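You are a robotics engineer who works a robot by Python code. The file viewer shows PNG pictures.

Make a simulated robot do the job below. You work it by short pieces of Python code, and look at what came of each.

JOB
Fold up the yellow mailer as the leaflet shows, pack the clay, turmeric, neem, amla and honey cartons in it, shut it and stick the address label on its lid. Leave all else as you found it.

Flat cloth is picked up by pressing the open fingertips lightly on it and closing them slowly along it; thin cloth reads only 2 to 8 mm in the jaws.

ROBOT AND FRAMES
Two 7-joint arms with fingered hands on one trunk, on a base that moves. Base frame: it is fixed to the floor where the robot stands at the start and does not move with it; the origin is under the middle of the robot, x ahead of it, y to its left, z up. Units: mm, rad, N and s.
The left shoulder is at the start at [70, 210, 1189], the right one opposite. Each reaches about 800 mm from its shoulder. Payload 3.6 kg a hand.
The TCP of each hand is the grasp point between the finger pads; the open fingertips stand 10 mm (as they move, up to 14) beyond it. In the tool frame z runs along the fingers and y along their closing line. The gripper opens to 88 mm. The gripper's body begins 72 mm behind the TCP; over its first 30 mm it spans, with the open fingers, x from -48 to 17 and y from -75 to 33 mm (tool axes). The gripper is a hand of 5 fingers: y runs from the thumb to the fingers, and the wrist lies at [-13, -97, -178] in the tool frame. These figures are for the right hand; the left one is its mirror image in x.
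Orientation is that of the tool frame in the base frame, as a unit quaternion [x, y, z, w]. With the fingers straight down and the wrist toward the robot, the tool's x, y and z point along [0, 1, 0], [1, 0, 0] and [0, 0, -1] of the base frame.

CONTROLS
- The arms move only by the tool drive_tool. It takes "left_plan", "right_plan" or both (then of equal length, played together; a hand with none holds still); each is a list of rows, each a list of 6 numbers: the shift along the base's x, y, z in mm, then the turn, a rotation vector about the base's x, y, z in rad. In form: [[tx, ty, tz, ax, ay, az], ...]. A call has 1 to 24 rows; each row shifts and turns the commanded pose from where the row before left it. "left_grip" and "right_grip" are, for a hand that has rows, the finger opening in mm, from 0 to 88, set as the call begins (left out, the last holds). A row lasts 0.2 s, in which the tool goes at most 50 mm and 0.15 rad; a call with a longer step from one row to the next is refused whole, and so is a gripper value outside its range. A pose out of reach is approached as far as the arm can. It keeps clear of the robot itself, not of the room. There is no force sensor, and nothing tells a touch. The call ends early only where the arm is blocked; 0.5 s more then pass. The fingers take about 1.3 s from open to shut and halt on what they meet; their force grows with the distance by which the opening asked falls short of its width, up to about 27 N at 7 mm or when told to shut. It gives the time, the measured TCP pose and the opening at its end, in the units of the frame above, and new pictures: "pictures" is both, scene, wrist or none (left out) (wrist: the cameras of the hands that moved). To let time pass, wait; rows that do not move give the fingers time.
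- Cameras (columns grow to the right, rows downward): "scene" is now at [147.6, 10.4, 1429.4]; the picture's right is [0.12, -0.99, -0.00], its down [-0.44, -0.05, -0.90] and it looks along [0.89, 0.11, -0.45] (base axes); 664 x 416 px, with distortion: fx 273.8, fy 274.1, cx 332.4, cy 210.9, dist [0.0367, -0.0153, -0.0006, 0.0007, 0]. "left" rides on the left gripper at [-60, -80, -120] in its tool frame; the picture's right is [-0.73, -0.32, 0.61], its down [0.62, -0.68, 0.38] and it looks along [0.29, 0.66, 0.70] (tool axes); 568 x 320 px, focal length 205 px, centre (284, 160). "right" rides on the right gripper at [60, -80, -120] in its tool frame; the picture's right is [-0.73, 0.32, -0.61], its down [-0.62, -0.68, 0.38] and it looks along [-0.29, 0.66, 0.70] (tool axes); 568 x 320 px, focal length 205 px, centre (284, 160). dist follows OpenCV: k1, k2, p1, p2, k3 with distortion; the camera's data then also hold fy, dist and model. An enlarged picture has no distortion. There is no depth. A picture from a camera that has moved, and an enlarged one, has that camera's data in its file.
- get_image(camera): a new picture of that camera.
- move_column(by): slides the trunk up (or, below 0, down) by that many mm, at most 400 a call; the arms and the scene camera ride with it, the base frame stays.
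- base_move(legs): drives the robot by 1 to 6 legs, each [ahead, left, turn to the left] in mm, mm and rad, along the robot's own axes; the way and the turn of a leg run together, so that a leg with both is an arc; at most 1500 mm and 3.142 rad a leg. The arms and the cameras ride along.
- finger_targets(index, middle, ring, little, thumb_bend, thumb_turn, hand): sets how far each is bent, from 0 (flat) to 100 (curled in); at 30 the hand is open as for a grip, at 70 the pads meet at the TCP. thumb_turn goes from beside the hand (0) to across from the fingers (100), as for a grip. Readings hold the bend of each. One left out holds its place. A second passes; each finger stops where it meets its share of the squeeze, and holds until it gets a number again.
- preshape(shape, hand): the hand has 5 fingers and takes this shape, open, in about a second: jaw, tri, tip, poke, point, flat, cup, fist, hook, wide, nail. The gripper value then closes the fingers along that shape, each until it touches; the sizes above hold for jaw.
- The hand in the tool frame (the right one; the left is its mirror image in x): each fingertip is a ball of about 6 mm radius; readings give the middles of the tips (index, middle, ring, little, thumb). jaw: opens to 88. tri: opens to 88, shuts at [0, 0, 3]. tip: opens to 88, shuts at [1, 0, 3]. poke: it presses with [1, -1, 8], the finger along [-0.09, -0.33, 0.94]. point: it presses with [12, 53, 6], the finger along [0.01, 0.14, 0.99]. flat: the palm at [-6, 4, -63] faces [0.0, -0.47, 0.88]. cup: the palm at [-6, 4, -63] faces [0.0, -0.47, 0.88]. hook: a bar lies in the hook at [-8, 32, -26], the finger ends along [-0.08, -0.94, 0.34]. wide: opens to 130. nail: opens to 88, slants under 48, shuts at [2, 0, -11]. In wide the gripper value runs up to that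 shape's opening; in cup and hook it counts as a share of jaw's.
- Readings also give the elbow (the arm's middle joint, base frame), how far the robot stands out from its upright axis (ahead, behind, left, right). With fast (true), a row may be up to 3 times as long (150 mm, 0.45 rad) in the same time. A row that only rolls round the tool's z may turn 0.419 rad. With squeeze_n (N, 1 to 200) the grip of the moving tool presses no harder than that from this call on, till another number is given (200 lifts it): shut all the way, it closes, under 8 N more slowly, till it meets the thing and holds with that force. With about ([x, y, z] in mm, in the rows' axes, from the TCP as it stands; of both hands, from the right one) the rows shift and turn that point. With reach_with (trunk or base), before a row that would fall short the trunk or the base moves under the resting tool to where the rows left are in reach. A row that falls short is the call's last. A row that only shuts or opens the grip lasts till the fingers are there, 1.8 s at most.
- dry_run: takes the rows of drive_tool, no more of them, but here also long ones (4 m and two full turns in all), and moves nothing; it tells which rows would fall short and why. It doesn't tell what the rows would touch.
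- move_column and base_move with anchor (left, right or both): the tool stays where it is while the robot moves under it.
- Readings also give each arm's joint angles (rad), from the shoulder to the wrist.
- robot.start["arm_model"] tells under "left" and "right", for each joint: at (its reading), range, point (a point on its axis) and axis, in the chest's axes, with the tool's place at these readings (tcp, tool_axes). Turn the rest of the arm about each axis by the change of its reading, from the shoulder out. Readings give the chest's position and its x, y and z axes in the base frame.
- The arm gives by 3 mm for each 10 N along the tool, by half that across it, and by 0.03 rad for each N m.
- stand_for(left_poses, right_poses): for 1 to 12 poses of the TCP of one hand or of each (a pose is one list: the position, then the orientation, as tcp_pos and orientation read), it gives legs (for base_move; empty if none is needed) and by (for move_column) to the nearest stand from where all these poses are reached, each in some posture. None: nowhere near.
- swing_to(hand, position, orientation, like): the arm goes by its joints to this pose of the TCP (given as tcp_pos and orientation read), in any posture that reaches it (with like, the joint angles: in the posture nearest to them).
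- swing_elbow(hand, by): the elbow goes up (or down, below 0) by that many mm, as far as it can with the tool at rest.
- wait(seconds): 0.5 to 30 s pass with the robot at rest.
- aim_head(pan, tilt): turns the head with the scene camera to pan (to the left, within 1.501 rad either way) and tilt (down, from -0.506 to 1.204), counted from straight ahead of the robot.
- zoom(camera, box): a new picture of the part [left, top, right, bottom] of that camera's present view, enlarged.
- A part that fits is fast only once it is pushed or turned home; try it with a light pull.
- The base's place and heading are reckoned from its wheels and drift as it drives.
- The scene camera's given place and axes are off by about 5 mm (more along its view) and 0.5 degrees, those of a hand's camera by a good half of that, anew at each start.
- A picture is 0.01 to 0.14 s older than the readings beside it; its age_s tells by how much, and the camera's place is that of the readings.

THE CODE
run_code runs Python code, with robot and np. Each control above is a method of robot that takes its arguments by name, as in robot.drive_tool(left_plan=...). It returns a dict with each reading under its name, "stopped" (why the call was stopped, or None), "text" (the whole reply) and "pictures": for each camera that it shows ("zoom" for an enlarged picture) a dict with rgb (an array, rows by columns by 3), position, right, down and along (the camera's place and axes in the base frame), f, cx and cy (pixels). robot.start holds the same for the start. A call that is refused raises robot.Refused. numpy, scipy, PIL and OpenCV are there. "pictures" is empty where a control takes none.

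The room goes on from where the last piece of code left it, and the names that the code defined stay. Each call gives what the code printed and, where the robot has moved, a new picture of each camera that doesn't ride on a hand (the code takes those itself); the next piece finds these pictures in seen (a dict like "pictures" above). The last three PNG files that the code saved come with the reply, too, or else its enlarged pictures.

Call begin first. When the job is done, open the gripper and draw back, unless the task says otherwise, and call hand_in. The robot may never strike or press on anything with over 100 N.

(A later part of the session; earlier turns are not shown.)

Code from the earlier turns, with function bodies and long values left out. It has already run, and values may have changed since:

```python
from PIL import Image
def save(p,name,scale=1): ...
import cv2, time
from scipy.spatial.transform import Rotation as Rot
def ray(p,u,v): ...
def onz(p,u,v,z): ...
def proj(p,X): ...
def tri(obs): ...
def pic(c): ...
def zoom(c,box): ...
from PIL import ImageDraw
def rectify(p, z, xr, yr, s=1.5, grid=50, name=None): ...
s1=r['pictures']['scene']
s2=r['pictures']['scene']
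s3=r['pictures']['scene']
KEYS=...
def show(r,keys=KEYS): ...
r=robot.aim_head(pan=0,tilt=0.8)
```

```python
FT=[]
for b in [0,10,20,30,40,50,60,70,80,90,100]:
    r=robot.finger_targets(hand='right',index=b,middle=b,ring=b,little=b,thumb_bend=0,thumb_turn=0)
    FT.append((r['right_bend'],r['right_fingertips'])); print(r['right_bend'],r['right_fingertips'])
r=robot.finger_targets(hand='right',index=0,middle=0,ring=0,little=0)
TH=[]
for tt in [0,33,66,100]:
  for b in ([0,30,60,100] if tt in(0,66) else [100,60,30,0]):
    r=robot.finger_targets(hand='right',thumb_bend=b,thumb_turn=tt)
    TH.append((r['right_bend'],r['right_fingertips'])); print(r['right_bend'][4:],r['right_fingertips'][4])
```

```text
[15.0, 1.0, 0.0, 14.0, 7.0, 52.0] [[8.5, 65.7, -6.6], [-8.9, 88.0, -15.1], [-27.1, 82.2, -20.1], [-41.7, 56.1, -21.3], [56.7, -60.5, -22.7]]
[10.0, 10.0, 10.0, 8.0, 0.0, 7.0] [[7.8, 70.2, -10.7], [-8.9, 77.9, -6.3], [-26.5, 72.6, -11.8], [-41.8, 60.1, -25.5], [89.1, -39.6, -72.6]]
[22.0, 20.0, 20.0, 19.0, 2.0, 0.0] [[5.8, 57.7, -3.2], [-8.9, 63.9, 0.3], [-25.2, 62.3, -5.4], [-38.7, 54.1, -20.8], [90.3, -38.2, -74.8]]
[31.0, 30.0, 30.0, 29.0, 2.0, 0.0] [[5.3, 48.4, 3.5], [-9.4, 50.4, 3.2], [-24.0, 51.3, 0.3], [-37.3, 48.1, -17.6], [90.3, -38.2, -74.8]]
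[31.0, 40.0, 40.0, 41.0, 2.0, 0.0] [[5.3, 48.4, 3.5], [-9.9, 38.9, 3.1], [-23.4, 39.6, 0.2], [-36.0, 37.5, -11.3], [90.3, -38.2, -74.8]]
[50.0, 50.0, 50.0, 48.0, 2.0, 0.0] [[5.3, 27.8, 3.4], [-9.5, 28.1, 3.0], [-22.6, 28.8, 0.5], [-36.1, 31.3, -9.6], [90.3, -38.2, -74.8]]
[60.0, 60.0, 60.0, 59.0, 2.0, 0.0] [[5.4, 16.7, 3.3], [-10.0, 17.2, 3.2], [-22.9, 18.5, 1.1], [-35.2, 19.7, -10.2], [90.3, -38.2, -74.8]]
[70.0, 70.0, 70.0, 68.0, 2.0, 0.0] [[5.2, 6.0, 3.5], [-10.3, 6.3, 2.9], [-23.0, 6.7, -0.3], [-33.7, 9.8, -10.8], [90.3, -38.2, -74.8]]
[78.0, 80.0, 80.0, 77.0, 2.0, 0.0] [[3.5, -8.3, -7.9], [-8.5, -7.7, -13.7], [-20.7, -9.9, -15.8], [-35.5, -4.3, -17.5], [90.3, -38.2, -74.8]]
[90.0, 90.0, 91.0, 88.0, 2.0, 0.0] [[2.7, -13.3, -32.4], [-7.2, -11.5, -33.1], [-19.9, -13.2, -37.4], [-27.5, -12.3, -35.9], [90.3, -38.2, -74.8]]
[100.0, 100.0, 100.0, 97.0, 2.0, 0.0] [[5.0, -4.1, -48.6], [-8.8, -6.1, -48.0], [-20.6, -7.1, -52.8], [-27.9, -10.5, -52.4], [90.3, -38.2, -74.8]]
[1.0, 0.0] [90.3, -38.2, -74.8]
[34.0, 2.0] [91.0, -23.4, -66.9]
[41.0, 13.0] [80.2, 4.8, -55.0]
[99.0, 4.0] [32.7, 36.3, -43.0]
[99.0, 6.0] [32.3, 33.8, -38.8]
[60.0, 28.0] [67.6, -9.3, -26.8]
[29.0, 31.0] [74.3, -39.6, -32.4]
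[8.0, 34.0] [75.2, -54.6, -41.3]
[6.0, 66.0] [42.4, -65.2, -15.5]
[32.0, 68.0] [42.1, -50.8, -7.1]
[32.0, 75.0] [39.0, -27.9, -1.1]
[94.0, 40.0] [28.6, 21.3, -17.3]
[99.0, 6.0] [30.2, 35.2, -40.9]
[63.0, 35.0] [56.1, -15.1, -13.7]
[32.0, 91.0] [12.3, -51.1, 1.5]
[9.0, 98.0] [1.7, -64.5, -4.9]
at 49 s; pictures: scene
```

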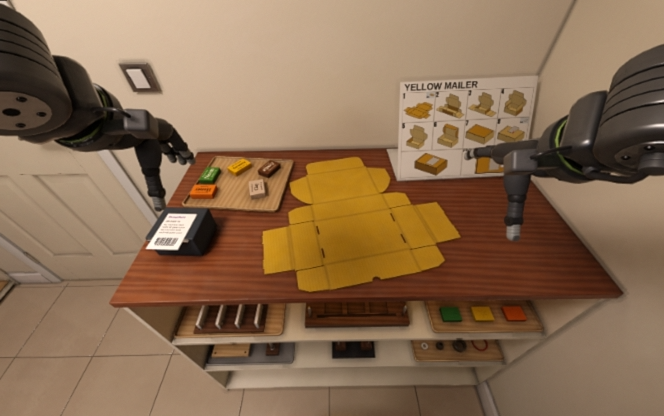

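```python
lib = r'''
TH0=0.321
RW=Rot.from_euler('z',TH0).as_matrix()   # W axes in base
def toW(v): return RW.T@np.array(v,float)
def toB(v): return RW@np.array(v,float)
def Rx(a): return Rot.from_euler('x',a,degrees=True).as_matrix()
def Ry(a): return Rot.from_euler('y',a,degrees=True).as_matrix()
def Rz(a): return Rot.from_euler('z',a,degrees=True).as_matrix()
DOWN=np.array([[0,1,0],[1,0,0],[0,0,-1.]]).T
ST={}
def upd(r):
    for k,v in r.items():
        if k not in('pictures','text'): ST[k]=v
    return r
def pose(h):
    return toW(ST[h+'_tcp_pos']), RW.T@Rot.from_quat(ST[h+'_orientation']).as_matrix()
def tips(h):
    p,R=pose(h); return np.array(ST[h+'_fingertips'])@R.T+p
def picW(p,cam=None):
    q=dict(p)
    for k in('position','right','down','along'): q[k]=toW(p[k])
    q['cam']=cam; q['st']=dict(ST)
    return q
CAL={}
def cal(q):
    c=q['cam']
    if c in CAL:
        Rc=np.array([q['right'],q['down'],q['along']]).T
        U,_,Vt=np.linalg.svd(Rc);Rc=U@Vt
        dt,dr=CAL[c][:3],CAL[c][3:6]
        q=dict(q); q['raw']=(q['position'],Rc)
        q['position']=q['position']+Rc@dt
        R2=Rc@Rot.from_rotvec(dr).as_matrix()
        q['right'],q['down'],q['along']=R2.T
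    return q
def pic(c):
    r=upd(robot.get_image(camera=c)); return cal(picW(r['pictures'][c],c))
def zoom(c,box):
    return cal(picW(robot.zoom(camera=c,box=[int(round(b)) for b in box])['pictures']['zoom'],c))
def zoomat(c,X,w,p=None):
    p=p or pic(c); u,v=proj(p,X)[0]; H,Wd=p['rgb'].shape[:2]; h=w*H/Wd
    u=min(max(u,w/2),Wd-w/2); v=min(max(v,h/2),H-h/2)
    return zoom(c,[u-w/2,v-h/2,u+w/2,v+h/2])
AM=robot.start['arm_model']
def fk(h,q,full=False):
    m=AM[h]; R=np.eye(3); t=np.zeros(3); pts=[]; axs=[]
    for i in range(7):
        a=np.array(m['axis'][i]);a=a/np.linalg.norm(a);p=np.array(m['point'][i])
        pts.append(R@p+t); axs.append(R@a)
        th=q[i]-m['at'][i]; K=np.array([[0,-a[2],a[1]],[a[2],0,-a[0]],[-a[1],a[0],0]])
        Ri=np.eye(3)+np.sin(th)*K+(1-np.cos(th))*K@K
        t=R@(p-Ri@p)+t; R=R@Ri
    P=R@np.array(m['tcp'])+t; RR=R@np.array(m['tool_axes']).T
    return (P,RR,np.array(pts),np.array(axs)) if full else (P,RR)
def chest():
    return toW(ST['chest position']), RW.T@np.array(ST['chest axes']).T
def ik(h,P,R,q0=None,ch=None,it=60,marg=0.03):
    cp,cR=ch or chest(); P=cR.T@(np.array(P)-cp); R=cR.T@R
    rg=np.array(AM[h]['range']); lo,hi=rg[:,0]+marg,rg[:,1]-marg
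    q=np.clip(np.array(ST[h+'_joint angles'] if q0 is None else q0,float),lo,hi)
    for k in range(it):
        p,Rr,pts,axs=fk(h,q,True)
        e=np.r_[(P-p)/300,Rot.from_matrix(R@Rr.T).as_rotvec()]
        if np.linalg.norm(e)<1e-3: break
        J=np.r_[np.cross(axs,p-pts).T/300,axs.T]
        free=np.ones(7,bool)
        for _ in range(3):
            Jf=J*free; dq=Jf.T@np.linalg.solve(Jf@Jf.T+1e-3*np.eye(6),e)
            bad=((q<=lo+1e-6)&(dq<0))|((q>=hi-1e-6)&(dq>0))
            if not bad.any(): break
            free&=~bad
        n=np.abs(dq).max()
        q=np.clip(q+dq*min(1,0.3/max(n,1e-9)),lo,hi)
    return q,np.linalg.norm(e[:3])*300,np.degrees(np.linalg.norm(e[3:])),pts@cR.T+cp
def iks(h,P,R,n=12,ch=None,marg=0.03):
    rg=np.array(AM[h]['range']); out=[]; rs=np.random.RandomState(0)
    for k in range(n):
        q0=None if k==0 else rg[:,0]+(rg[:,1]-rg[:,0])*rs.uniform(.15,.85,7)
        q,ep,er,pts=ik(h,P,R,q0,ch,marg=marg)
        if ep<2 and er<1: out.append((min((q-rg[:,0]).min(),(rg[:,1]-q).min()),q,pts))
    out.sort(key=lambda a:-a[0]); return out
'''
open('lib1.py','w').write(lib); exec(lib)
r=upd(robot.preshape(shape='nail',hand='right')); print(r['right_fingertips'],r['right_bend'],r['right_grip_width'])
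for h in('left','right'):
    P,R=fk(h,ST[h+'_joint angles']); cp,cR=chest(); print(cR@P+cp,pose(h)[0]); 
print(chest())
s=pic('scene')
save(zoomat('scene',pose('right')[0]+[-30,0,40],200,s),'a.png',1.3)
save(zoomat('scene',pose('left')[0]+[-30,0,40],200,s),'b.png',1.3)
save(pic('right'),'c.png',1.5)
```

```text
[[0.9, 48.4, 2.2], [-7.9, -3.5, -36.3], [-21.1, -5.3, -43.5], [-31.3, -6.7, -46.8], [-0.1, -49.8, 1.4]] [31.0, 90.0, 92.0, 92.0, 34.0, 98.0] 81.1
[ 500.827 -281.064 1272.7  ] [ 503.488 -282.172 1271.9  ]
[ 479.627 -725.231 1246.023] [ 481.75  -726.931 1245.2  ]
(array([  66.35 , -512.619, 1309.2  ]), array([[ 1.   , -0.013,  0.002],
       [ 0.013,  1.   ,  0.   ],
       [-0.002,  0.   ,  1.   ]]))
at 52 s; pictures: scene, a.png, b.png, c.png
```

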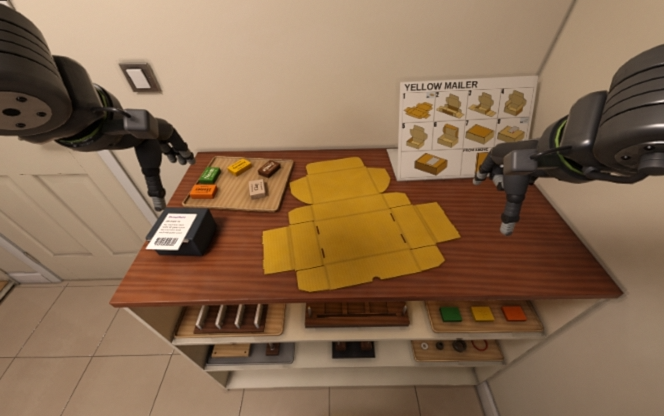

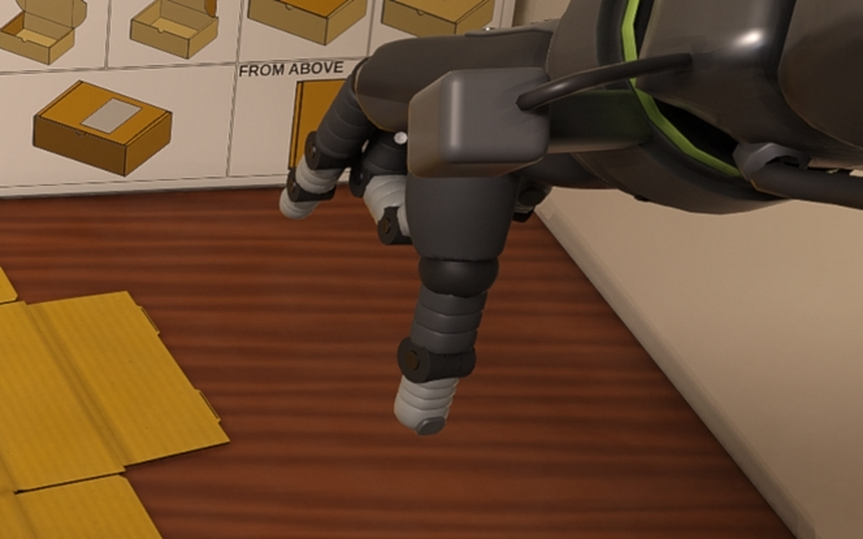

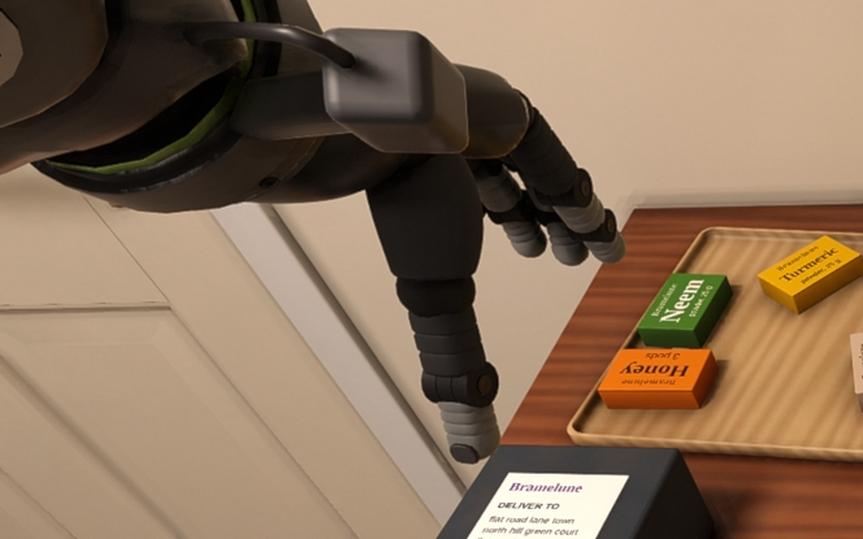

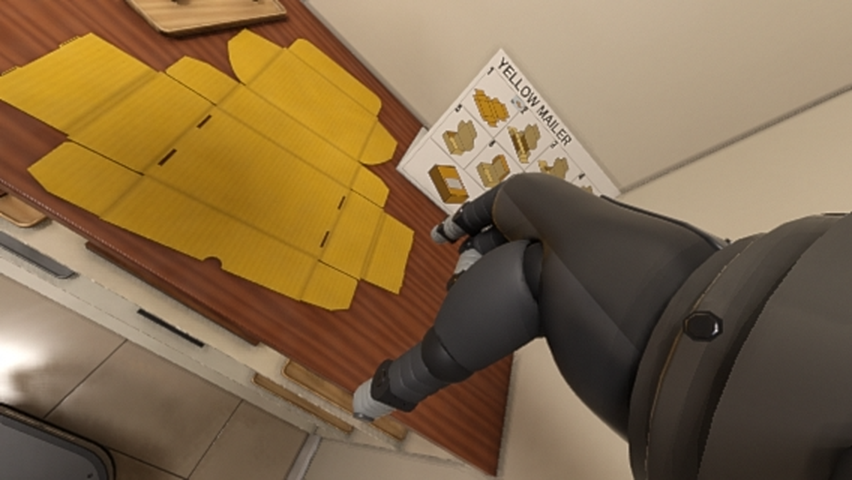

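```python
lib2 = r'''
CMD={}
def sync(*hs):
    for h in hs or ('left','right'): CMD[h]=pose(h)
def rv(R): return Rot.from_matrix(R).as_rotvec()
def interp(A,B,t):
    return (A[0]+(B[0]-A[0])*t, Rot.from_rotvec(rv(B[1]@A[1].T)*t).as_matrix()@A[1])
def nsteps(A,B,step,ang):
    return max(1,int(np.ceil(max(np.linalg.norm(B[0]-A[0])/step,np.linalg.norm(rv(B[1]@A[1].T))/ang)-1e-9)))
def err(h):
    p,R=pose(h); return p-CMD[h][0], np.degrees(rv(R@CMD[h][1].T))
def run(L=None,R=None,step=25,ang=0.1,lg=None,rg=None,quiet=False,dry=False,sq=None,chunk=24):
    """L,R: lists of (P,R) waypoints (equal length if both)."""
    W={h:[(np.array(a[0],float),a[1]) for a in w] for h,w in(('left',L),('right',R)) if w is not None}
    n=len(next(iter(W.values()))); assert all(len(w)==n for w in W.values())
    cur={h:CMD[h] for h in W}; seq={h:[] for h in W}
    for i in range(n):
        k=max(nsteps(cur[h],W[h][i],step,ang) for h in W)
        for h in W:
            seq[h]+=[interp(cur[h],W[h][i],(j+1)/k) for j in range(k)]; cur[h]=W[h][i]
    N=len(next(iter(seq.values()))); r=None
    for a in range(0,N,chunk):
        kw={}
        for h in W:
            prev=CMD[h]; rows=[]
            for s in seq[h][a:a+chunk]:
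                rows.append([float(x) for x in np.r_[toB(s[0]-prev[0]),toB(rv(s[1]@prev[1].T))]]); prev=s
            kw[h+'_plan']=rows
        if dry: 
            r=robot.dry_run(**kw); print(r['text']); return r
        if a==0:
            if lg is not None: kw['left_grip']=lg
            if rg is not None: kw['right_grip']=rg
            if sq is not None: kw['squeeze_n']=sq
        r=upd(robot.drive_tool(**kw))
        for h in W: CMD[h]=seq[h][min(a+chunk,N)-1]
        extra=[l for l in r['text'].split('\n') if l.split(':')[0] not in r]
        if r['stopped'] or any('short' in l or 'reach' in l for l in extra):
            print('STOPPED',r['stopped'],extra)
            for h in W: print(h,pose(h)[0],err(h))
            sync(*W); raise RuntimeError('stopped')
    if not quiet:
        for h in W: e=err(h); print(h,'at',pose(h)[0].round(1),'err',e[0].round(1),e[1].round(1))
    return r
def go(h,P,R=None,**k):
    w=[(np.array(P,float),CMD[h][1] if R is None else R)]
    return run(**{'L' if h=='left' else 'R':w},**k)
def path(h,w,**k): return run(**{'L' if h=='left' else 'R':w},**k)
def rel(h,d,**k): return go(h,CMD[h][0]+np.array(d,float),**k)
def grip(h,g,n=1,**k):
    return path(h,[CMD[h]]*n,**{'lg' if h=='left' else 'rg':g},**k)
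def fing(h,**k):
    r=upd(robot.finger_targets(hand=h,**k)); return r
def shape(h,s): return upd(robot.preshape(shape=s,hand=h))
def head(pan,tilt): return upd(robot.aim_head(pan=pan,tilt=tilt))
def ori(yaw=0,pitch=0,roll=0):
    """fingers down; yaw about z; pitch>0 tips fingers forward (away from wrist); roll about the hand's forward axis"""
    return Rz(yaw)@Ry(-pitch)@Rx(roll)@DOWN
def swing(h,P,R,like=None):
    kw={} if like is None else {'like':[float(x) for x in like]}
    r=upd(robot.swing_to(hand=h,position=[float(x) for x in toB(P)],orientation=[float(x) for x in Rot.from_matrix(RW@R).as_quat()],**kw))
    CMD[h]=(np.array(P,float),R); print(h,'swung',r['stopped'],err(h)); return r
'''
open('lib2.py','w').write(lib2); exec(lib2); sync()
print(ori(0,30,0)[:,2])
t0=time.time()
for cz in [1250,1310,1390]:
  for cx in [66,150]:
    ch=(np.array([cx,-540,cz]),np.eye(3)); line=[]
    for x in [500,600,700,800,900]:
        for yaw in [0,45,90]:
            o=iks('right',[x,-620,935],ori(yaw),n=4,ch=ch)
            line.append('%.2f'%o[0][0] if o else ' -- ')
        line.append('|')
    print(cz,cx,' '.join(line))
print(time.time()-t0)
```

```text
[ 0.5    0.    -0.866]
1250 66  --   --  0.28 |  --  0.03 0.25 | 0.03 0.18 0.15 | 0.36  --   --  |  --   --   --  |
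1250 150  --   --  0.05 |  --   --  0.22 |  --  0.05 0.24 | 0.03 0.23  --  |  --   --   --  |
1310 66 0.03 0.03 0.35 |  --  0.07 0.24 | 0.30 0.30  --  |  --   --   --  |  --   --   --  |
1310 150 0.04 0.04 0.15 |  --  0.04 0.20 |  --  0.10 0.25 | 0.33 0.36  --  |  --   --   --  |
1390 66 0.04 0.20 0.29 |  --  0.32 0.12 |  --  0.46  --  |  --   --   --  |  --   --   --  |
1390 150 0.04 0.05 0.23 | 0.03 0.22 0.38 |  --  0.34 0.12 | 0.03 0.41  --  |  --   --   --  |
24.897056102752686
at 52 s; pictures: none, as the robot has not moved
```

```python
lib3 = r'''
def _u(a): a=np.array(a,float); return a/np.linalg.norm(a)
def _wrap(a): return (a+np.pi)%(2*np.pi)-np.pi
class Arm:
    def __init__(s,h):
        s.h=h; p,R,pts,axs=fk(h,np.zeros(7),True); s.p0,s.R0,s.pts,s.ax=p,R,pts,axs
        def inter(ids):
            A=np.zeros((3,3));b=np.zeros(3)
            for i in ids: M=np.eye(3)-np.outer(axs[i],axs[i]);A+=M;b+=M@pts[i]
            return np.linalg.solve(A,b)
        s.S=inter([0,1,2]); s.W0=inter([4,5,6]); s.wt=R.T@(s.W0-p); s.rg=np.array(AM[h]['range'])
        s.q4=np.linspace(s.rg[3,0],s.rg[3,1],300)
        s.Wq=Rot.from_rotvec(np.outer(s.q4,axs[3])).apply(s.W0-pts[3])+pts[3]
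        s.d=np.linalg.norm(s.Wq-s.S,axis=1); s.i0=int(np.argmax(s.d))
    def eul(s,Rm,i):
        a,b,c=s.ax[i],s.ax[i+1],s.ax[i+2]
        v=Rm@c
        A=a@c-(a@b)*(b@c); B=a@np.cross(b,c); C=v@a-(a@b)*(b@c)
        ph=np.arctan2(B,A); d=np.arccos(np.clip(C/np.hypot(A,B),-1,1)); out=[]
        for t2 in(_wrap(ph+d),_wrap(ph-d)):
            R2=Rot.from_rotvec(np.outer(t2,b)); u=R2.apply(c)
            t1=np.arctan2(np.cross(u,v)@a,(u*v).sum(1)-(u@a)*(v@a))
            R3=(Rot.from_rotvec(np.outer(t1,a))*R2).inv()*Rot.from_matrix(Rm)
            out.append(np.c_[t1,t2,_wrap(R3.as_rotvec()@c)])
        return out
    def sol(s,P,R,ch=None,n=72):
        cp,cR=ch or chest(); P=cR.T@(np.array(P,float)-cp); R=cR.T@R
        Wt=P+R@s.wt; d=np.linalg.norm(Wt-s.S)
        if d>s.d[s.i0] or d<s.d[-1]: return np.zeros((0,7)),np.zeros(0),np.zeros((0,3))
        q4=np.interp(-d,-s.d[s.i0:],s.q4[s.i0:]); R4=Rot.from_rotvec(q4*s.ax[3]).as_matrix()
        w=R4@(s.W0-s.pts[3])+s.pts[3]-s.S; u=_u(Wt-s.S); w=_u(w); ax=np.cross(w,u)
        Ra=Rot.from_rotvec(_u(ax)*np.arctan2(np.linalg.norm(ax),w@u))
        Rs=(Rot.from_rotvec(np.outer(np.linspace(-np.pi,np.pi,n,endpoint=False),u))*Ra).as_matrix()
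        Rw=np.transpose(Rs@R4,(0,2,1))@(R@s.R0.T)
        U,_,Vt=np.linalg.svd(Rw);Rw=U@Vt
        E=(Rs@(s.pts[3]-s.S)+s.S)@cR.T+cp
        Q=[];EE=[]
        for a in s.eul(Rs,0):
            for b in s.eul(Rw,4): Q.append(np.c_[a,np.full(n,q4),b]);EE.append(E)
        Q=np.concatenate(Q);EE=np.concatenate(EE)
        m=np.minimum(Q-s.rg[:,0],s.rg[:,1]-Q).min(1); ok=m>0
        return Q[ok],m[ok],EE[ok]
ARM={h:Arm(h) for h in('left','right')}
def marg(h,P,R,ch=None):
    Q,m,E=ARM[h].sol(P,R,ch); return m.max() if len(m) else -1
'''
open('lib3.py','w').write(lib3); exec(lib3)
A=ARM['right']; print(A.S,A.wt,A.d.max(),A.d[-1],A.ax)
Q,m,E=A.sol(*pose('right')); print(len(Q),fk('right',Q[0]),fk('right',ST['right_joint angles']))
t0=time.time()
for pitch in [0,30]:
 for cz in [1150,1250,1310,1390]:
  for cx in [66,150]:
    ch=(np.array([cx,-540,cz]),np.eye(3)); line=[]
    for x in [500,600,700,800,900]:
        for yaw in [0,45,90]:
            o=marg('right',[x,-620,935],ori(yaw,pitch),ch=ch)
            line.append('%.2f'%o if o>0 else ' -- ')
        line.append('|')
    print(pitch,cz,'%3d'%cx,' '.join(line))
print(time.time()-t0)
```

```text
[  67.201 -209.727    0.417] [ -12.613  -96.811 -177.88 ] 600.7653481696433 240.62841983493283 [[ 0.    -1.     0.   ]
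 [-1.    -0.    -0.002]
 [ 0.002 -0.    -1.   ]
 [-0.    -1.     0.001]
 [ 0.002 -0.001 -1.   ]
 [ 0.    -1.     0.   ]
 [ 0.002 -0.    -1.   ]]
28 (array([ 412.787, -219.558,  -63.181]), array([[ 0.   ,  1.   , -0.001],
       [ 1.   , -0.   ,  0.   ],
       [ 0.   , -0.001, -1.   ]])) (array([ 410.62 , -217.908,  -62.396]), array([[ 0.001,  1.   ,  0.002],
       [ 1.   , -0.001,  0.   ],
       [ 0.   ,  0.002, -1.   ]]))
0 1150  66 0.21 0.28 0.56 | 0.38 0.68 0.53 | 0.46 0.67 0.27 | 0.52  --   --  |  --   --   --  |
0 1150 150  --   --  0.22 | 0.27 0.34 0.62 | 0.41 0.68 0.51 | 0.48 0.66 0.13 | 0.32  --   --  |
0 1250  66 0.23 0.38 0.66 | 0.39 0.74 0.61 | 0.53 0.77 0.28 | 0.35  --   --  |  --   --   --  |
0 1250 150 0.07 0.10 0.33 | 0.27 0.44 0.67 | 0.40 0.75 0.60 | 0.54 0.76  --  |  --   --   --  |
0 1310  66 0.24 0.50 0.75 | 0.41 0.80 0.64 | 0.59 0.81  --  |  --   --   --  |  --   --   --  |
0 1310 150 0.11 0.23 0.45 | 0.26 0.56 0.74 | 0.45 0.81 0.63 | 0.62 0.76  --  |  --   --   --  |
0 1390  66 0.27 0.71 0.78 | 0.48 0.91 0.66 | 0.65 0.66  --  |  --   --   --  |  --   --   --  |
0 1390 150 0.31 0.46 0.66 | 0.31 0.77 0.79 | 0.52 0.92 0.63 | 0.59 0.45  --  |  --   --   --  |
30 1150  66 0.04 0.13 0.62 | 0.20 0.50 0.57 | 0.32 0.96 0.13 | 0.59 0.84  --  |  --   --   --  |
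30 1150 150  --   --  0.29 | 0.09 0.19 0.69 | 0.22 0.57 0.52 | 0.36 1.04  --  | 0.64 0.69  --  |
30 1250  66 0.26 0.34 0.78 | 0.45 0.68 0.54 | 0.53 1.07  --  | 0.67 0.50  --  |  --   --   --  |
30 1250 150 0.09 0.11 0.48 | 0.30 0.39 0.75 | 0.47 0.75 0.49 | 0.54 1.02  --  | 0.63  --   --  |
30 1310  66 0.43 0.50 0.75 | 0.57 0.84 0.48 | 0.62 0.98  --  | 0.58  --   --  |  --   --   --  |
30 1310 150 0.28 0.29 0.64 | 0.47 0.55 0.73 | 0.58 0.91 0.41 | 0.63 0.93  --  | 0.49  --   --  |
30 1390  66 0.66 0.78 0.67 | 0.65 1.07 0.25 | 0.68 0.77  --  |  --   --   --  |  --   --   --  |
30 1390 150 0.57 0.58 0.85 | 0.67 0.83 0.63 | 0.67 1.04  --  | 0.67 0.61  --  |  --   --   --  |
1.4872865676879883
at 52 s; pictures: none, as the robot has not moved
```

```python
ch=(np.array([130,-540,1310]),np.eye(3))
for h,P,R in [('right',[620,-680,1050],ori(45,10)),('right',[620,-680,935],ori(0,20)),('right',[620,-680,935],ori(90,0)),('left',[620,-450,1050],ori(-45,10))]:
    Q,m,E=ARM[h].sol(P,R,ch); print(h,P)
    for i in range(0,len(Q),2):
        if m[i]>0.1: print('  ',Q[i].round(2),round(m[i],2),E[i].round())
```

```text
right [620, -680, 1050]
   [-0.99  2.46  0.42  2.06 -0.27 -0.21  2.17] 0.1 [ 417. -933. 1425.]
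   [ 1.83  0.97 -2.24  2.06 -2.26  0.36 -2.38] 0.32 [ 388. -990. 1342.]
   [ 1.59  1.04 -1.94  2.06 -2.14  0.48 -2.6 ] 0.4 [  376. -1001.  1304.]
   [ 1.3   1.07 -1.59  2.06 -2.09  0.61 -2.75] 0.25 [  363. -1005.  1264.]
   [ 1.    1.05 -1.24  2.06 -2.08  0.75 -2.87] 0.13 [  352. -1002.  1224.]
   [ 1.92  0.92 -2.36  2.06  0.78 -0.3   0.92] 0.2 [ 394. -981. 1361.]
   [ 1.72  1.01 -2.1   2.06  0.96 -0.42  0.64] 0.46 [ 382. -996. 1323.]
   [ 1.45  1.06 -1.77  2.06  1.03 -0.55  0.46] 0.46 [  369. -1004.  1284.]
   [ 1.15  1.07 -1.41  2.06  1.06 -0.68  0.33] 0.46 [  357. -1004.  1244.]
   [ 0.87  1.02 -1.08  2.06  1.05 -0.81  0.21] 0.46 [ 346. -998. 1204.]
   [ 0.66  0.93 -0.81  2.06  1.03 -0.95  0.11] 0.46 [ 336. -984. 1166.]
   [ 0.51  0.82 -0.6   2.06  1.   -1.08  0.02] 0.34 [ 327. -963. 1130.]
   [ 0.41  0.69 -0.43  2.06  0.95 -1.2  -0.07] 0.21 [ 320. -937. 1098.]
right [620, -680, 935]
   [ 1.47  0.62 -2.35  2.02 -0.04 -1.26  2.2 ] 0.15 [ 456. -910. 1265.]
   [ 1.33  0.71 -2.17  2.02 -0.07 -1.25  2.04] 0.16 [ 435. -931. 1236.]
   [ 1.16  0.78 -1.95  2.02 -0.11 -1.24  1.88] 0.17 [ 411. -945. 1205.]
   [ 0.96  0.81 -1.71  2.02 -0.14 -1.22  1.72] 0.19 [ 385. -953. 1174.]
   [ 0.75  0.81 -1.46  2.02 -0.18 -1.2   1.56] 0.22 [ 357. -953. 1143.]
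   [ 0.55  0.78 -1.22  2.02 -0.2  -1.17  1.4 ] 0.25 [ 329. -946. 1114.]
   [ 0.37  0.72 -1.    2.02 -0.22 -1.14  1.24] 0.28 [ 302. -933. 1086.]
   [ 0.23  0.63 -0.81  2.02 -0.24 -1.1   1.07] 0.31 [ 276. -913. 1061.]
   [ 0.11  0.52 -0.65  2.02 -0.25 -1.06  0.91] 0.35 [ 251. -887. 1040.]
   [ 0.02  0.4  -0.51  2.02 -0.25 -1.03  0.74] 0.39 [ 230. -856. 1023.]
   [-0.04  0.27 -0.39  2.02 -0.25 -0.99  0.57] 0.42 [ 212. -821. 1011.]
   [-0.09  0.13 -0.28  2.02 -0.23 -0.95  0.39] 0.46 [ 197. -782. 1004.]
   [-0.13 -0.01 -0.18  2.02 -0.21 -0.92  0.2 ] 0.39 [ 188. -742. 1003.]
   [-0.15 -0.15 -0.09  2.02 -0.18 -0.89  0.02] 0.25 [ 182. -701. 1006.]
   [-0.15 -0.3   0.01  2.02 -0.15 -0.86 -0.18] 0.11 [ 182. -661. 1016.]
right [620, -680, 935]
   [ 1.64  0.62 -2.37  1.49 -0.46  0.54  1.59] 0.2 [ 460. -911. 1307.]
   [ 1.52  0.69 -2.17  1.49 -0.74  0.61  1.77] 0.4 [ 448. -927. 1283.]
   [ 1.39  0.75 -1.95  1.49 -0.97  0.7   1.9 ] 0.62 [ 435. -938. 1256.]
   [ 1.23  0.78 -1.71  1.49 -1.16  0.81  1.99] 0.61 [ 422. -944. 1228.]
   [ 1.07  0.78 -1.47  1.49 -1.32  0.92  2.04] 0.49 [ 409. -944. 1199.]
   [ 0.92  0.75 -1.23  1.49 -1.46  1.04  2.07] 0.37 [ 396. -939. 1171.]
   [ 0.78  0.7  -1.    1.49 -1.59  1.16  2.07] 0.25 [ 384. -929. 1144.]
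   [ 0.66  0.63 -0.8   1.49 -1.71  1.28  2.06] 0.13 [ 374. -913. 1118.]
   [ 1.58  0.66 -2.27  1.49  2.54 -0.57 -1.46] 0.3 [ 454. -919. 1296.]
   [ 1.46  0.72 -2.06  1.49  2.28 -0.65 -1.3 ] 0.51 [ 441. -933. 1270.]
   [ 1.31  0.76 -1.83  1.49  2.07 -0.75 -1.19] 0.66 [ 428. -942. 1242.]
   [ 1.15  0.78 -1.59  1.49  1.9  -0.86 -1.12] 0.55 [ 415. -945. 1214.]
   [ 0.99  0.77 -1.34  1.49  1.75 -0.98 -1.09] 0.43 [ 402. -942. 1185.]
   [ 0.84  0.73 -1.11  1.49  1.62 -1.1  -1.07] 0.31 [ 390. -935. 1157.]
   [ 0.72  0.67 -0.9   1.49  1.49 -1.22 -1.07] 0.19 [ 379. -922. 1131.]
left [620, -450, 1050]
   [ 0.82  0.85 -1.02  2.06 -2.24  0.95 -2.83] 0.17 [ 370. -116. 1170.]
   [ 1.03  0.91 -1.27  2.06 -2.23  0.83 -2.71] 0.29 [ 383. -105. 1209.]
   [ 1.27  0.93 -1.56  2.06 -2.24  0.71 -2.58] 0.43 [ 395. -101. 1249.]
   [ 1.51  0.91 -1.84  2.06 -2.29  0.59 -2.42] 0.45 [ 407. -104. 1289.]
   [ 1.72  0.85 -2.1   2.06 -2.38  0.48 -2.21] 0.45 [ 418. -114. 1328.]
   [ 1.89  0.77 -2.32  2.06 -2.55  0.39 -1.92] 0.25 [ 427. -132. 1365.]
   [ 0.48  0.58 -0.55  2.06  0.82 -1.24  0.03] 0.17 [ 342. -173. 1088.]
   [ 0.59  0.7  -0.71  2.06  0.86 -1.13  0.14] 0.28 [ 353. -146. 1118.]
   [ 0.73  0.8  -0.9   2.06  0.89 -1.01  0.25] 0.4 [ 364. -124. 1152.]
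   [ 0.92  0.88 -1.14  2.06  0.91 -0.89  0.37] 0.45 [ 377. -109. 1189.]
   [ 1.15  0.92 -1.41  2.06  0.91 -0.77  0.49] 0.45 [ 389. -102. 1229.]
   [ 1.39  0.93 -1.7   2.06  0.88 -0.65  0.64] 0.45 [ 401. -101. 1269.]
   [ 1.62  0.89 -1.98  2.06  0.82 -0.54  0.82] 0.45 [ 412. -108. 1309.]
   [ 1.81  0.81 -2.22  2.06  0.69 -0.43  1.06] 0.35 [ 423. -122. 1347.]
   [ 1.96  0.71 -2.41  2.06  0.46 -0.35  1.4 ] 0.15 [ 432. -143. 1383.]
at 52 s; pictures: none, as the robot has not moved
```

```python
QN=[0.7,0.95,-0.9,2.06,1.0,-0.9,0.15]
r=swing('right',[560,-720,1130],ori(45,10),like=QN); print(r['right_joint angles'],toW(r['right_elbow']))
r=swing('left',[560,-330,1130],ori(-45,10),like=QN); print(r['left_joint angles'],toW(r['left_elbow']))
r=upd(robot.base_move(legs=[[60,-28,-0.012]])); print(r['stopped'],r['robot x, y, heading'],chest(),r['stands out']); sync()
head(0,0.95)
save(pic('left'),'a.png',1.5);save(pic('right'),'b.png',1.5)
```

```text
right swung None (array([ 0.548, -0.041,  0.6  ]), array([ 0.029, -0.002, -0.095]))
[0.7, 1.121, -0.59, 2.08, 1.36, -1.049, -0.026] [ 253.947 -990.836 1211.3  ]
left swung None (array([-0.63, -0.26,  0.7 ]), array([-0.207, -0.067,  0.086]))
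[0.742, 1.002, -0.625, 2.08, 1.271, -1.11, 0.026] [ 265.101  -52.105 1193.1  ]
None [292.8, -478.4, 0.322] (array([ 124.999, -539.707, 1310.5  ]), array([[ 1.   , -0.001,  0.001],
       [ 0.001,  1.   ,  0.   ],
       [-0.001, -0.   ,  1.   ]])) [563.0, 267.0, 538.0, 556.0]
at 64 s; pictures: scene, a.png, b.png
```

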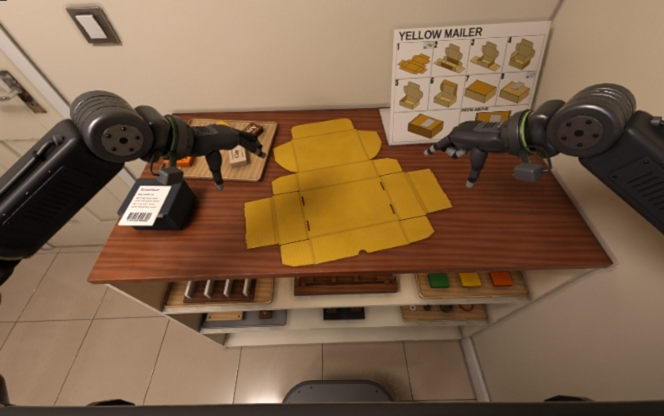

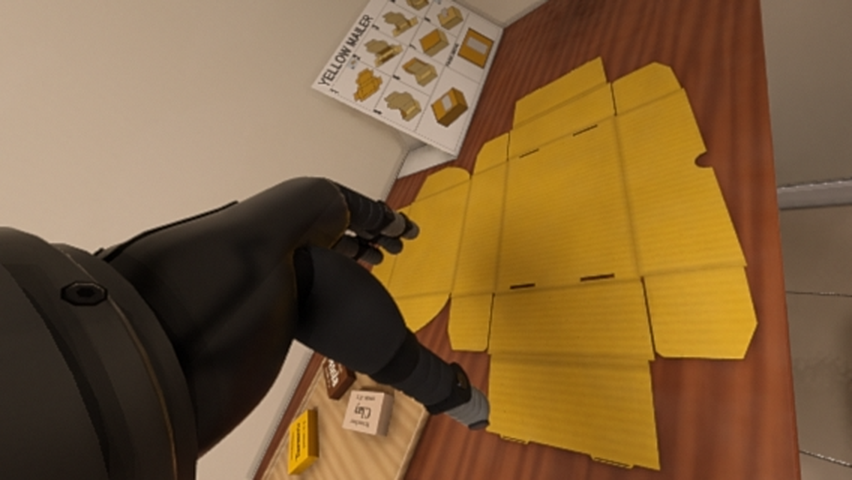

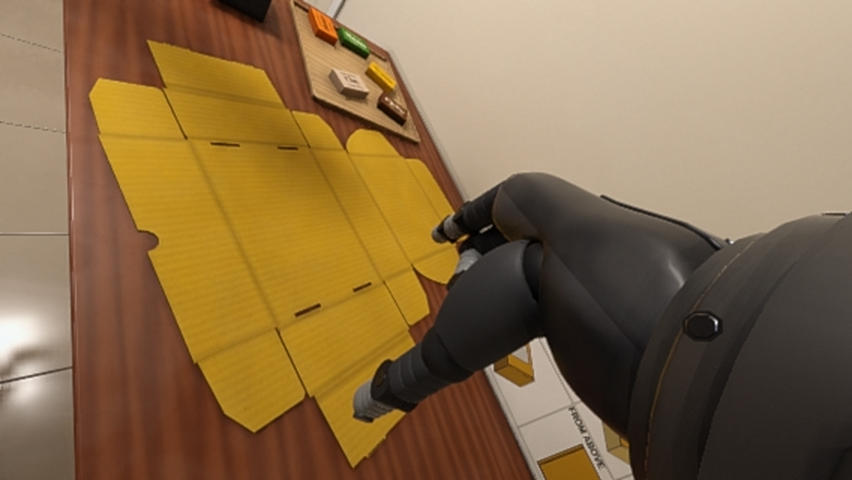

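```python
V=[]
BC=np.array([679,-592,920.])
for pan,tilt in [(0,0.95),(0.5,0.7),(-0.6,0.7),(0,0.5),(0,1.15)]:
    head(pan,tilt); robot.wait(seconds=0.5); s=pic('scene'); V.append(zoomat('scene',BC,260,s))
head(0,0.95)
for (l,lo,r_,ro) in [([620,-360,1130],ori(-45,10),[620,-750,1130],ori(45,10)),
                     ([640,-420,1030],ori(-30,20),[640,-720,1030],ori(30,20)),
                     ([700,-430,1030],ori(-75,10),[700,-740,1030],ori(75,10)),
                     ([600,-430,1060],ori(-5,15),[600,-730,1060],ori(5,15)),
                     ([660,-400,1100],ori(-50,-10),[660,-760,1100],ori(50,-10))]:
    run(L=[(l,lo)],R=[(r_,ro)],step=30); robot.wait(seconds=0.5)
    for c in('left','right'): V.append(pic(c))
    print(ST['left_joint angles'],ST['right_joint angles'])
ims=[rectify(v,920,(480,900),(-850,-330),0.55,0) for v in V]
W_,H_=ims[0].size; M=Image.new('RGB',(W_*4,H_*4))
for i,im in enumerate(ims): M.paste(im,((i%4)*W_,(i//4)*H_))
M.save('a.png')
rectify(V[0],920,(460,1060),(-900,-280),1.6,50,'b.png')
```

```text
left at [ 622.  -359.7 1129.1] err [ 2.   0.3 -0.9] [ 0.   0.1 -0.1]
right at [ 620.  -750.  1128.9] err [ 0.  -0.  -1.1] [-0.2  0.1 -0.1]
[0.735, 1.014, -0.621, 2.089, 1.269, -1.105, 0.037] [0.7, 1.101, -0.595, 2.066, 1.354, -1.054, -0.04]
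left at [ 643.3 -421.7 1028.1] err [ 3.3 -1.7 -1.9] [ 0.2 -0.1  0. ]
right at [ 640.5 -720.4 1027.7] err [ 0.5 -0.4 -2.3] [-0.1 -0.   0.2]
[0.438, 0.773, -0.693, 2.084, 0.52, -0.894, 0.436] [0.37, 0.949, -0.614, 2.072, 0.693, -0.747, 0.351]
left at [ 702.  -431.6 1029.5] err [ 2.  -1.6 -0.5] [ 0.2  0.2 -0.3]
right at [ 699.6 -740.6 1028.5] err [-0.4 -0.6 -1.5] [-0.1  0.1  0.1]
[0.932, 0.6, -0.895, 1.372, 1.599, -1.127, -0.86] [0.892, 0.74, -0.808, 1.311, 1.724, -1.215, -1.052]
left at [ 602.  -433.2 1061.1] err [ 2.  -3.2  1.1] [ 0.3  0.1 -0.3]
right at [ 601.9 -731.4 1058.3] err [ 1.9 -1.4 -1.7] [ 0.1 -0.   0.1]
[1.098, 0.84, -1.452, 2.307, 0.284, -1.417, 1.405] [0.435, 0.951, -0.693, 2.344, 0.314, -1.29, 0.963]
left at [ 662.1 -400.1 1099. ] err [ 2.1 -0.1 -1. ] [-0.3  0.  -0.4]
right at [ 661.4 -761.3 1097.6] err [ 1.4 -1.3 -2.4] [0.3 0.2 0.2]
[1.433, 0.805, -1.435, 1.726, 1.468, -1.145, 0.035] [1.159, 0.925, -1.058, 1.705, 1.436, -1.306, -0.183]
at 96 s; pictures: scene, a.png, b.png
```

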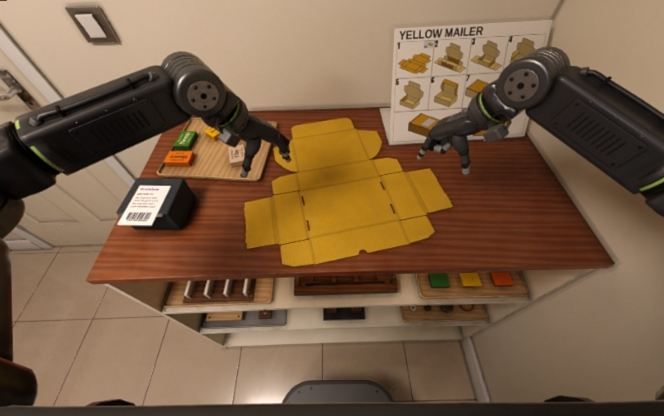

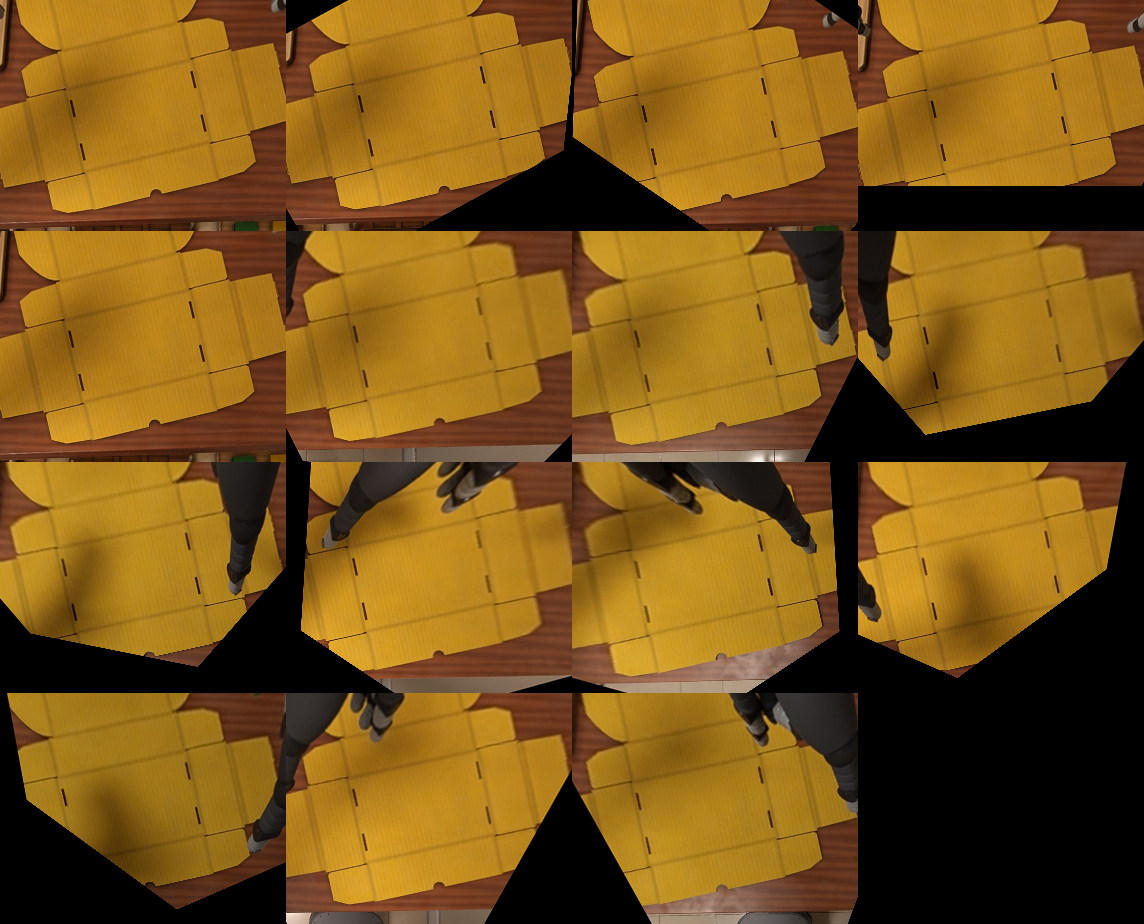

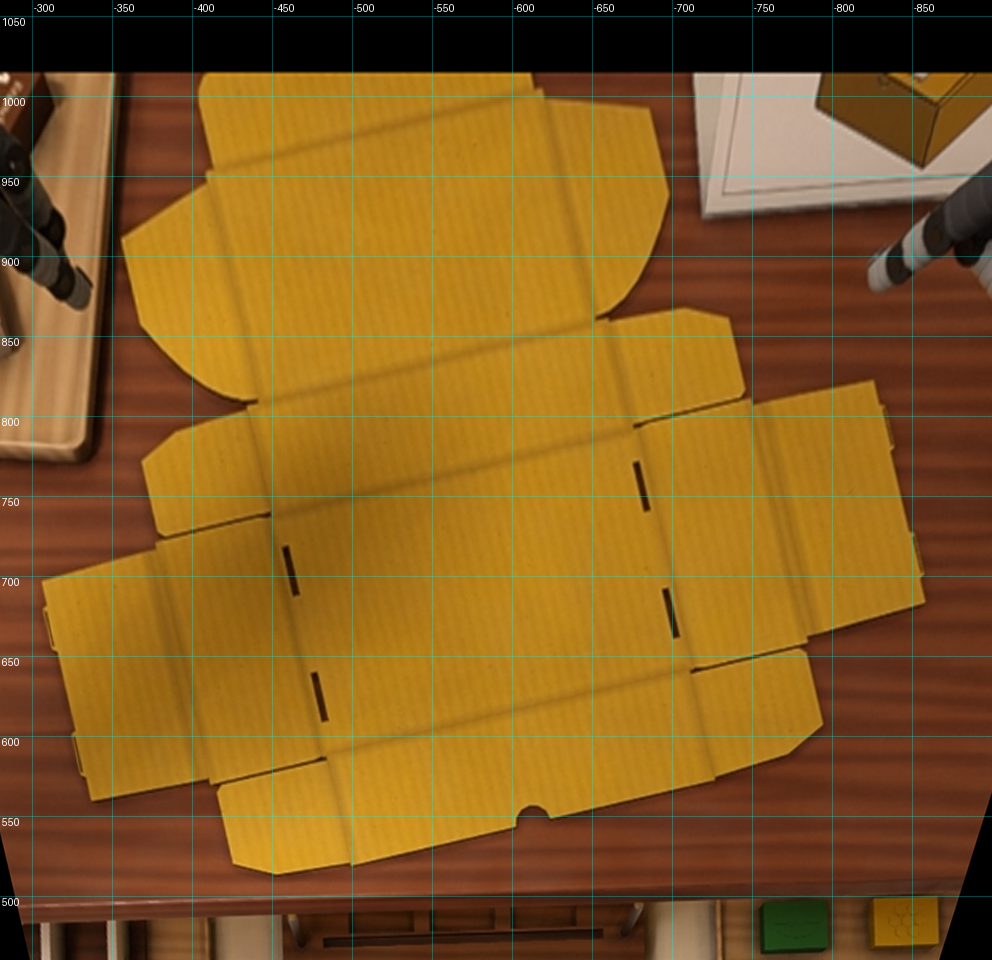

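```python
from scipy.optimize import least_squares
LM=[(703,-461),(624,-480),(756,-681),(677,-699),(553,-613),(518,-430),(607,-793),(862,-733),(772,-370),(727,-382),(812,-746),(568,-414),(655,-785),(808,-440),(861,-655),(697,-307),(560,-337),(823,-826),(684,-858),(738,-449),(794,-676),(586,-483),(640,-712)]
def patch(p,x,y,hw,z=920,s=2):
    im=np.array(rectify(p,z,(x-hw,x+hw),(y-hw,y+hw),s,0)).astype('f4')
    return im
def feat(im): 
    g=np.log(im[...,1]+12); g=cv2.GaussianBlur(g,(0,0),2); return g-cv2.GaussianBlur(g,(0,0),16)
OBS=[]
for j,(x,y) in enumerate(LM):
    T=feat(patch(V[4] if False else V[0],x,y,34))[24:-24,24:-24]
    for i,v in enumerate(V):
        im=patch(v,x,y,34)
        if (im.sum(2)<5).mean()>0.0: continue
        sat=(im[...,0]-im[...,2])/(im[...,0]+1)
        if (sat<0.25).mean()>0.01: continue
        c=cv2.matchTemplate(feat(im),T,cv2.TM_CCOEFF_NORMED); a,b=np.unravel_index(c.argmax(),c.shape)
        if c.max()<0.8 or min(a,b)==0 or max(a,b)==c.shape[0]-1: continue
        da=0.5*(c[a-1,b]-c[a+1,b])/(c[a-1,b]-2*c[a,b]+c[a+1,b]); db=0.5*(c[a,b-1]-c[a,b+1])/(c[a,b-1]-2*c[a,b]+c[a,b+1])
        X=[x-(a+da-24)/2,y-(b+db-24)/2,920]; OBS.append((i,j,proj(v,X)[0]))
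print(len(OBS),np.bincount([o[0] for o in OBS]))
cams=['scene','left','right']
def res(x):
    global CAL
    CAL={c:x[6*k:6*k+6]*np.r_[1,1,1,1e-2,1e-2,1e-2] for k,c in enumerate(cams)}
    z=x[18]; P=x[19:].reshape(-1,2); out=[]
    Vc=[cal(v) for v in V]
    for i,j,uv in OBS:
        out+=list((onz(Vc[i],*uv,z)[:2]-P[j])/0.8)
    out+=list(x[:18]/np.r_[4,4,6,.7,.7,.7,2.5,2.5,3,.4,.4,.4,2.5,2.5,3,.4,.4,.4]*1.5)
    return np.array(out)
x0=np.r_[np.zeros(18),920,np.array(LM,float).ravel()]
so=least_squares(res,x0,loss='soft_l1'); rr=res(so.x)
print(so.x[:18].reshape(3,6),so.x[18],np.sqrt((rr[:-18]**2).mean())*.8)
e=rr[:-18].reshape(-1,2)*.8; ii=np.array([o[0] for o in OBS])
for i in range(len(V)): print(i,V[i]['cam'],e[ii==i].mean(0),e[ii==i].std(0))
```

```text
190 [23 18 11 15 23 19  6 12  5 13  3  9  7 16 10]
[[ 0.2    0.344  3.052  0.393 -0.928  1.544]
 [-0.742 -6.146  0.455 -1.472  1.098  0.25 ]
 [ 0.411  1.837  2.247 -0.082  0.46   0.128]] 922.1981937621765 0.9158253015912543
0 scene [ 0.08  -0.028] [0.238 0.221]
1 scene [0.    0.063] [0.216 0.2  ]
2 scene [-0.218  0.069] [0.278 0.317]
3 scene [-0.145  0.091] [0.138 0.174]
4 scene [ 0.214 -0.037] [0.226 0.268]
5 left [ 0.934 -0.993] [0.775 1.061]
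6 right [-1.309  0.568] [0.253 0.347]
7 left [-0.862  0.755] [0.948 1.028]
8 right [ 0.53  -0.227] [0.376 0.433]
9 left [-0.361  1.521] [0.308 1.169]
10 right [ 0.559 -0.225] [0.178 0.109]
11 left [0.623 1.311] [0.296 0.516]
12 right [ 2.334 -0.679] [1.035 0.33 ]
13 left [-0.488 -0.445] [0.748 0.895]
14 right [-1.435 -0.61 ] [0.607 0.484]
at 96 s; pictures: none, as the robot has not moved
```

```python
def draw(p,pts=(),lines=(),scale=1.5,name=None,rad=None,col=(0,255,255)):
    im=Image.fromarray(p['rgb']); im=im.resize((int(im.width*scale),int(im.height*scale)),Image.LANCZOS); d=ImageDraw.Draw(im)
    for X in pts:
        dep=(np.array(X)-p['position'])@p['along']
        if dep<5: continue
        u,v=(proj(p,X)[0]+0.5)*scale; r=(rad*p['f']/dep*scale) if rad else 3
        d.ellipse([u-r,v-r,u+r,v+r],outline=col)
    for L in lines:
        L=np.array(L,float)
        if ((L-p['position'])@p['along']).min()<5: continue
        uv=(proj(p,L)+0.5)*scale; d.line([tuple(a) for a in uv],fill=col)
    if name: im.save(name)
    return im
def mosaic(ims,name,cols=2):
    w=max(i.width for i in ims);h=max(i.height for i in ims);rows=(len(ims)+cols-1)//cols
    M=Image.new('RGB',(w*cols,h*rows))
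    for k,i in enumerate(ims): M.paste(i,((k%cols)*w,(k//cols)*h))
    M.save(name)
s=pic('scene')
zs=[zoomat('scene',pose(h)[0],90,s) for h in('left','right')]
mosaic([draw(z,tips(h),rad=6,scale=1) for z,h in zip(zs,('left','right'))],'a.png')
mosaic([draw(pic(h),tips(h),rad=6,scale=1.2) for h in('left','right')],'b.png')
```

```text
at 99 s; pictures: a.png, b.png
```

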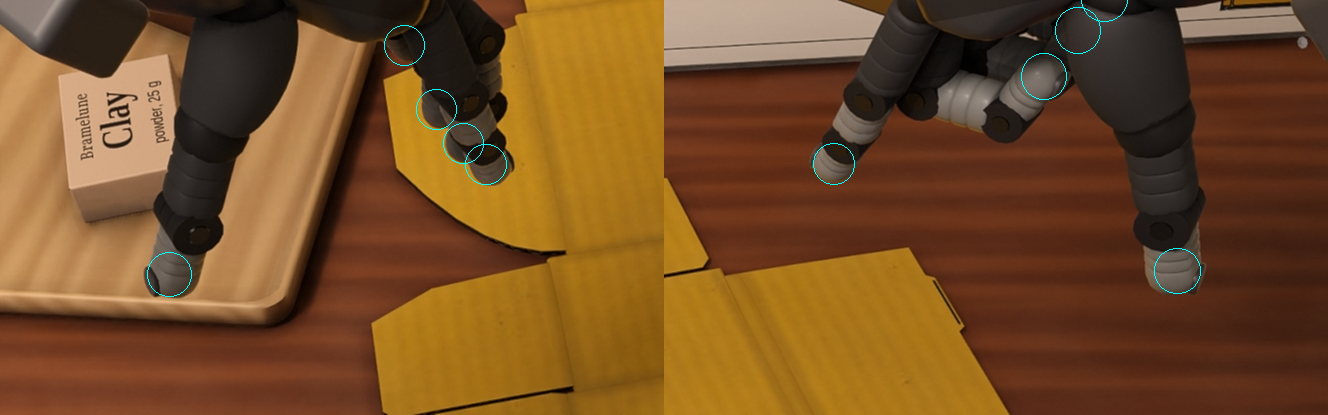

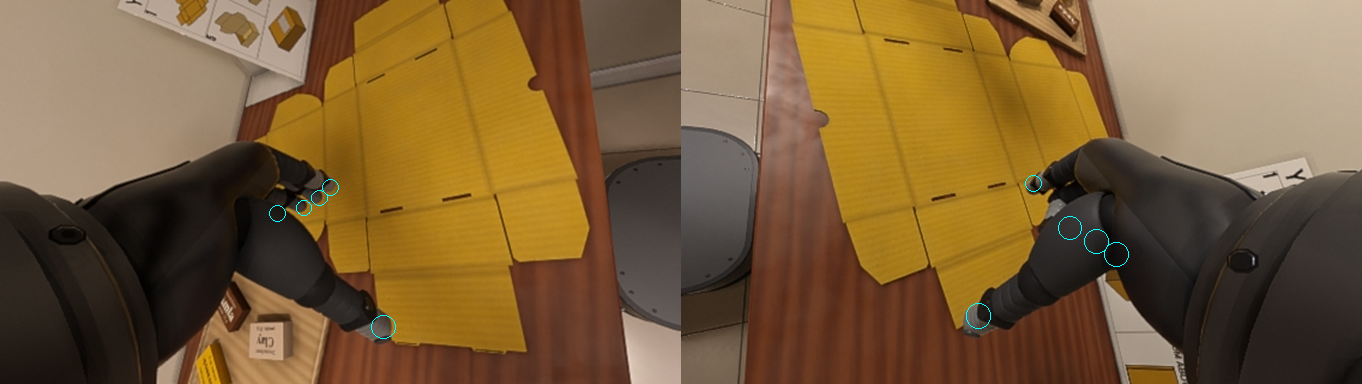

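```python
P=so.x[19:].reshape(-1,2); print(P[:5])
c=P[:4].mean(0); ax=(P[0]-P[1]+P[2]-P[3]); ay=(P[0]+P[1]-P[2]-P[3])
print(c,np.degrees(np.arctan2(ax[1],ax[0])),np.degrees(np.arctan2(-ay[0],ay[1])),np.linalg.norm(ax)/2,np.linalg.norm(ay)/2)
ZT=922.2
BOX=[np.r_[c,ZT],np.degrees(np.arctan2(-ay[0],ay[1]))]
def B(x,y,z=0): return BOX[0]+Rz(BOX[1])@np.array([x,y,z],float)
def inB(P): return (np.array(P,float)-BOX[0])@Rz(BOX[1])
def picB(p):
    q=dict(p); Rb=Rz(BOX[1]); q['position']=inB(p['position'])
    for k in('right','down','along'): q[k]=Rb.T@p[k]
    return q
run(L=[([600,-300,1130],ori(-45,10))],R=[([600,-830,1130],ori(45,10))],step=30)
s=pic('scene')
za=zoomat('scene',B(-40,150),150,s); zb=zoomat('scene',B(220,0),150,s); zc=zoomat('scene',B(0,-150),150,s)
rectify(picB(za),0,(-160,100),(-20,290),3.2,20,'a.png')
rectify(picB(zb),0,(60,370),(-190,190),2.8,20,'b.png')
rectify(picB(zc),0,(-160,160),(-290,20),2.8,20,'c.png')
```

```text
[[ 706.334 -454.819]
 [ 626.589 -473.443]
 [ 754.447 -674.047]
 [ 675.379 -691.358]
 [ 553.065 -605.435]]
[ 690.687 -573.417] 12.74980614722422 12.49891165267062 81.41412597585997 223.87744913864643
left at [ 600.6 -301.4 1129. ] err [ 0.6 -1.4 -1. ] [-0.1 -0.3 -0.3]
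right at [ 599.1 -831.4 1128.3] err [-0.9 -1.4 -1.7] [-0.1  0.1  0. ]
at 104 s; pictures: scene, a.png, b.png, c.png
```

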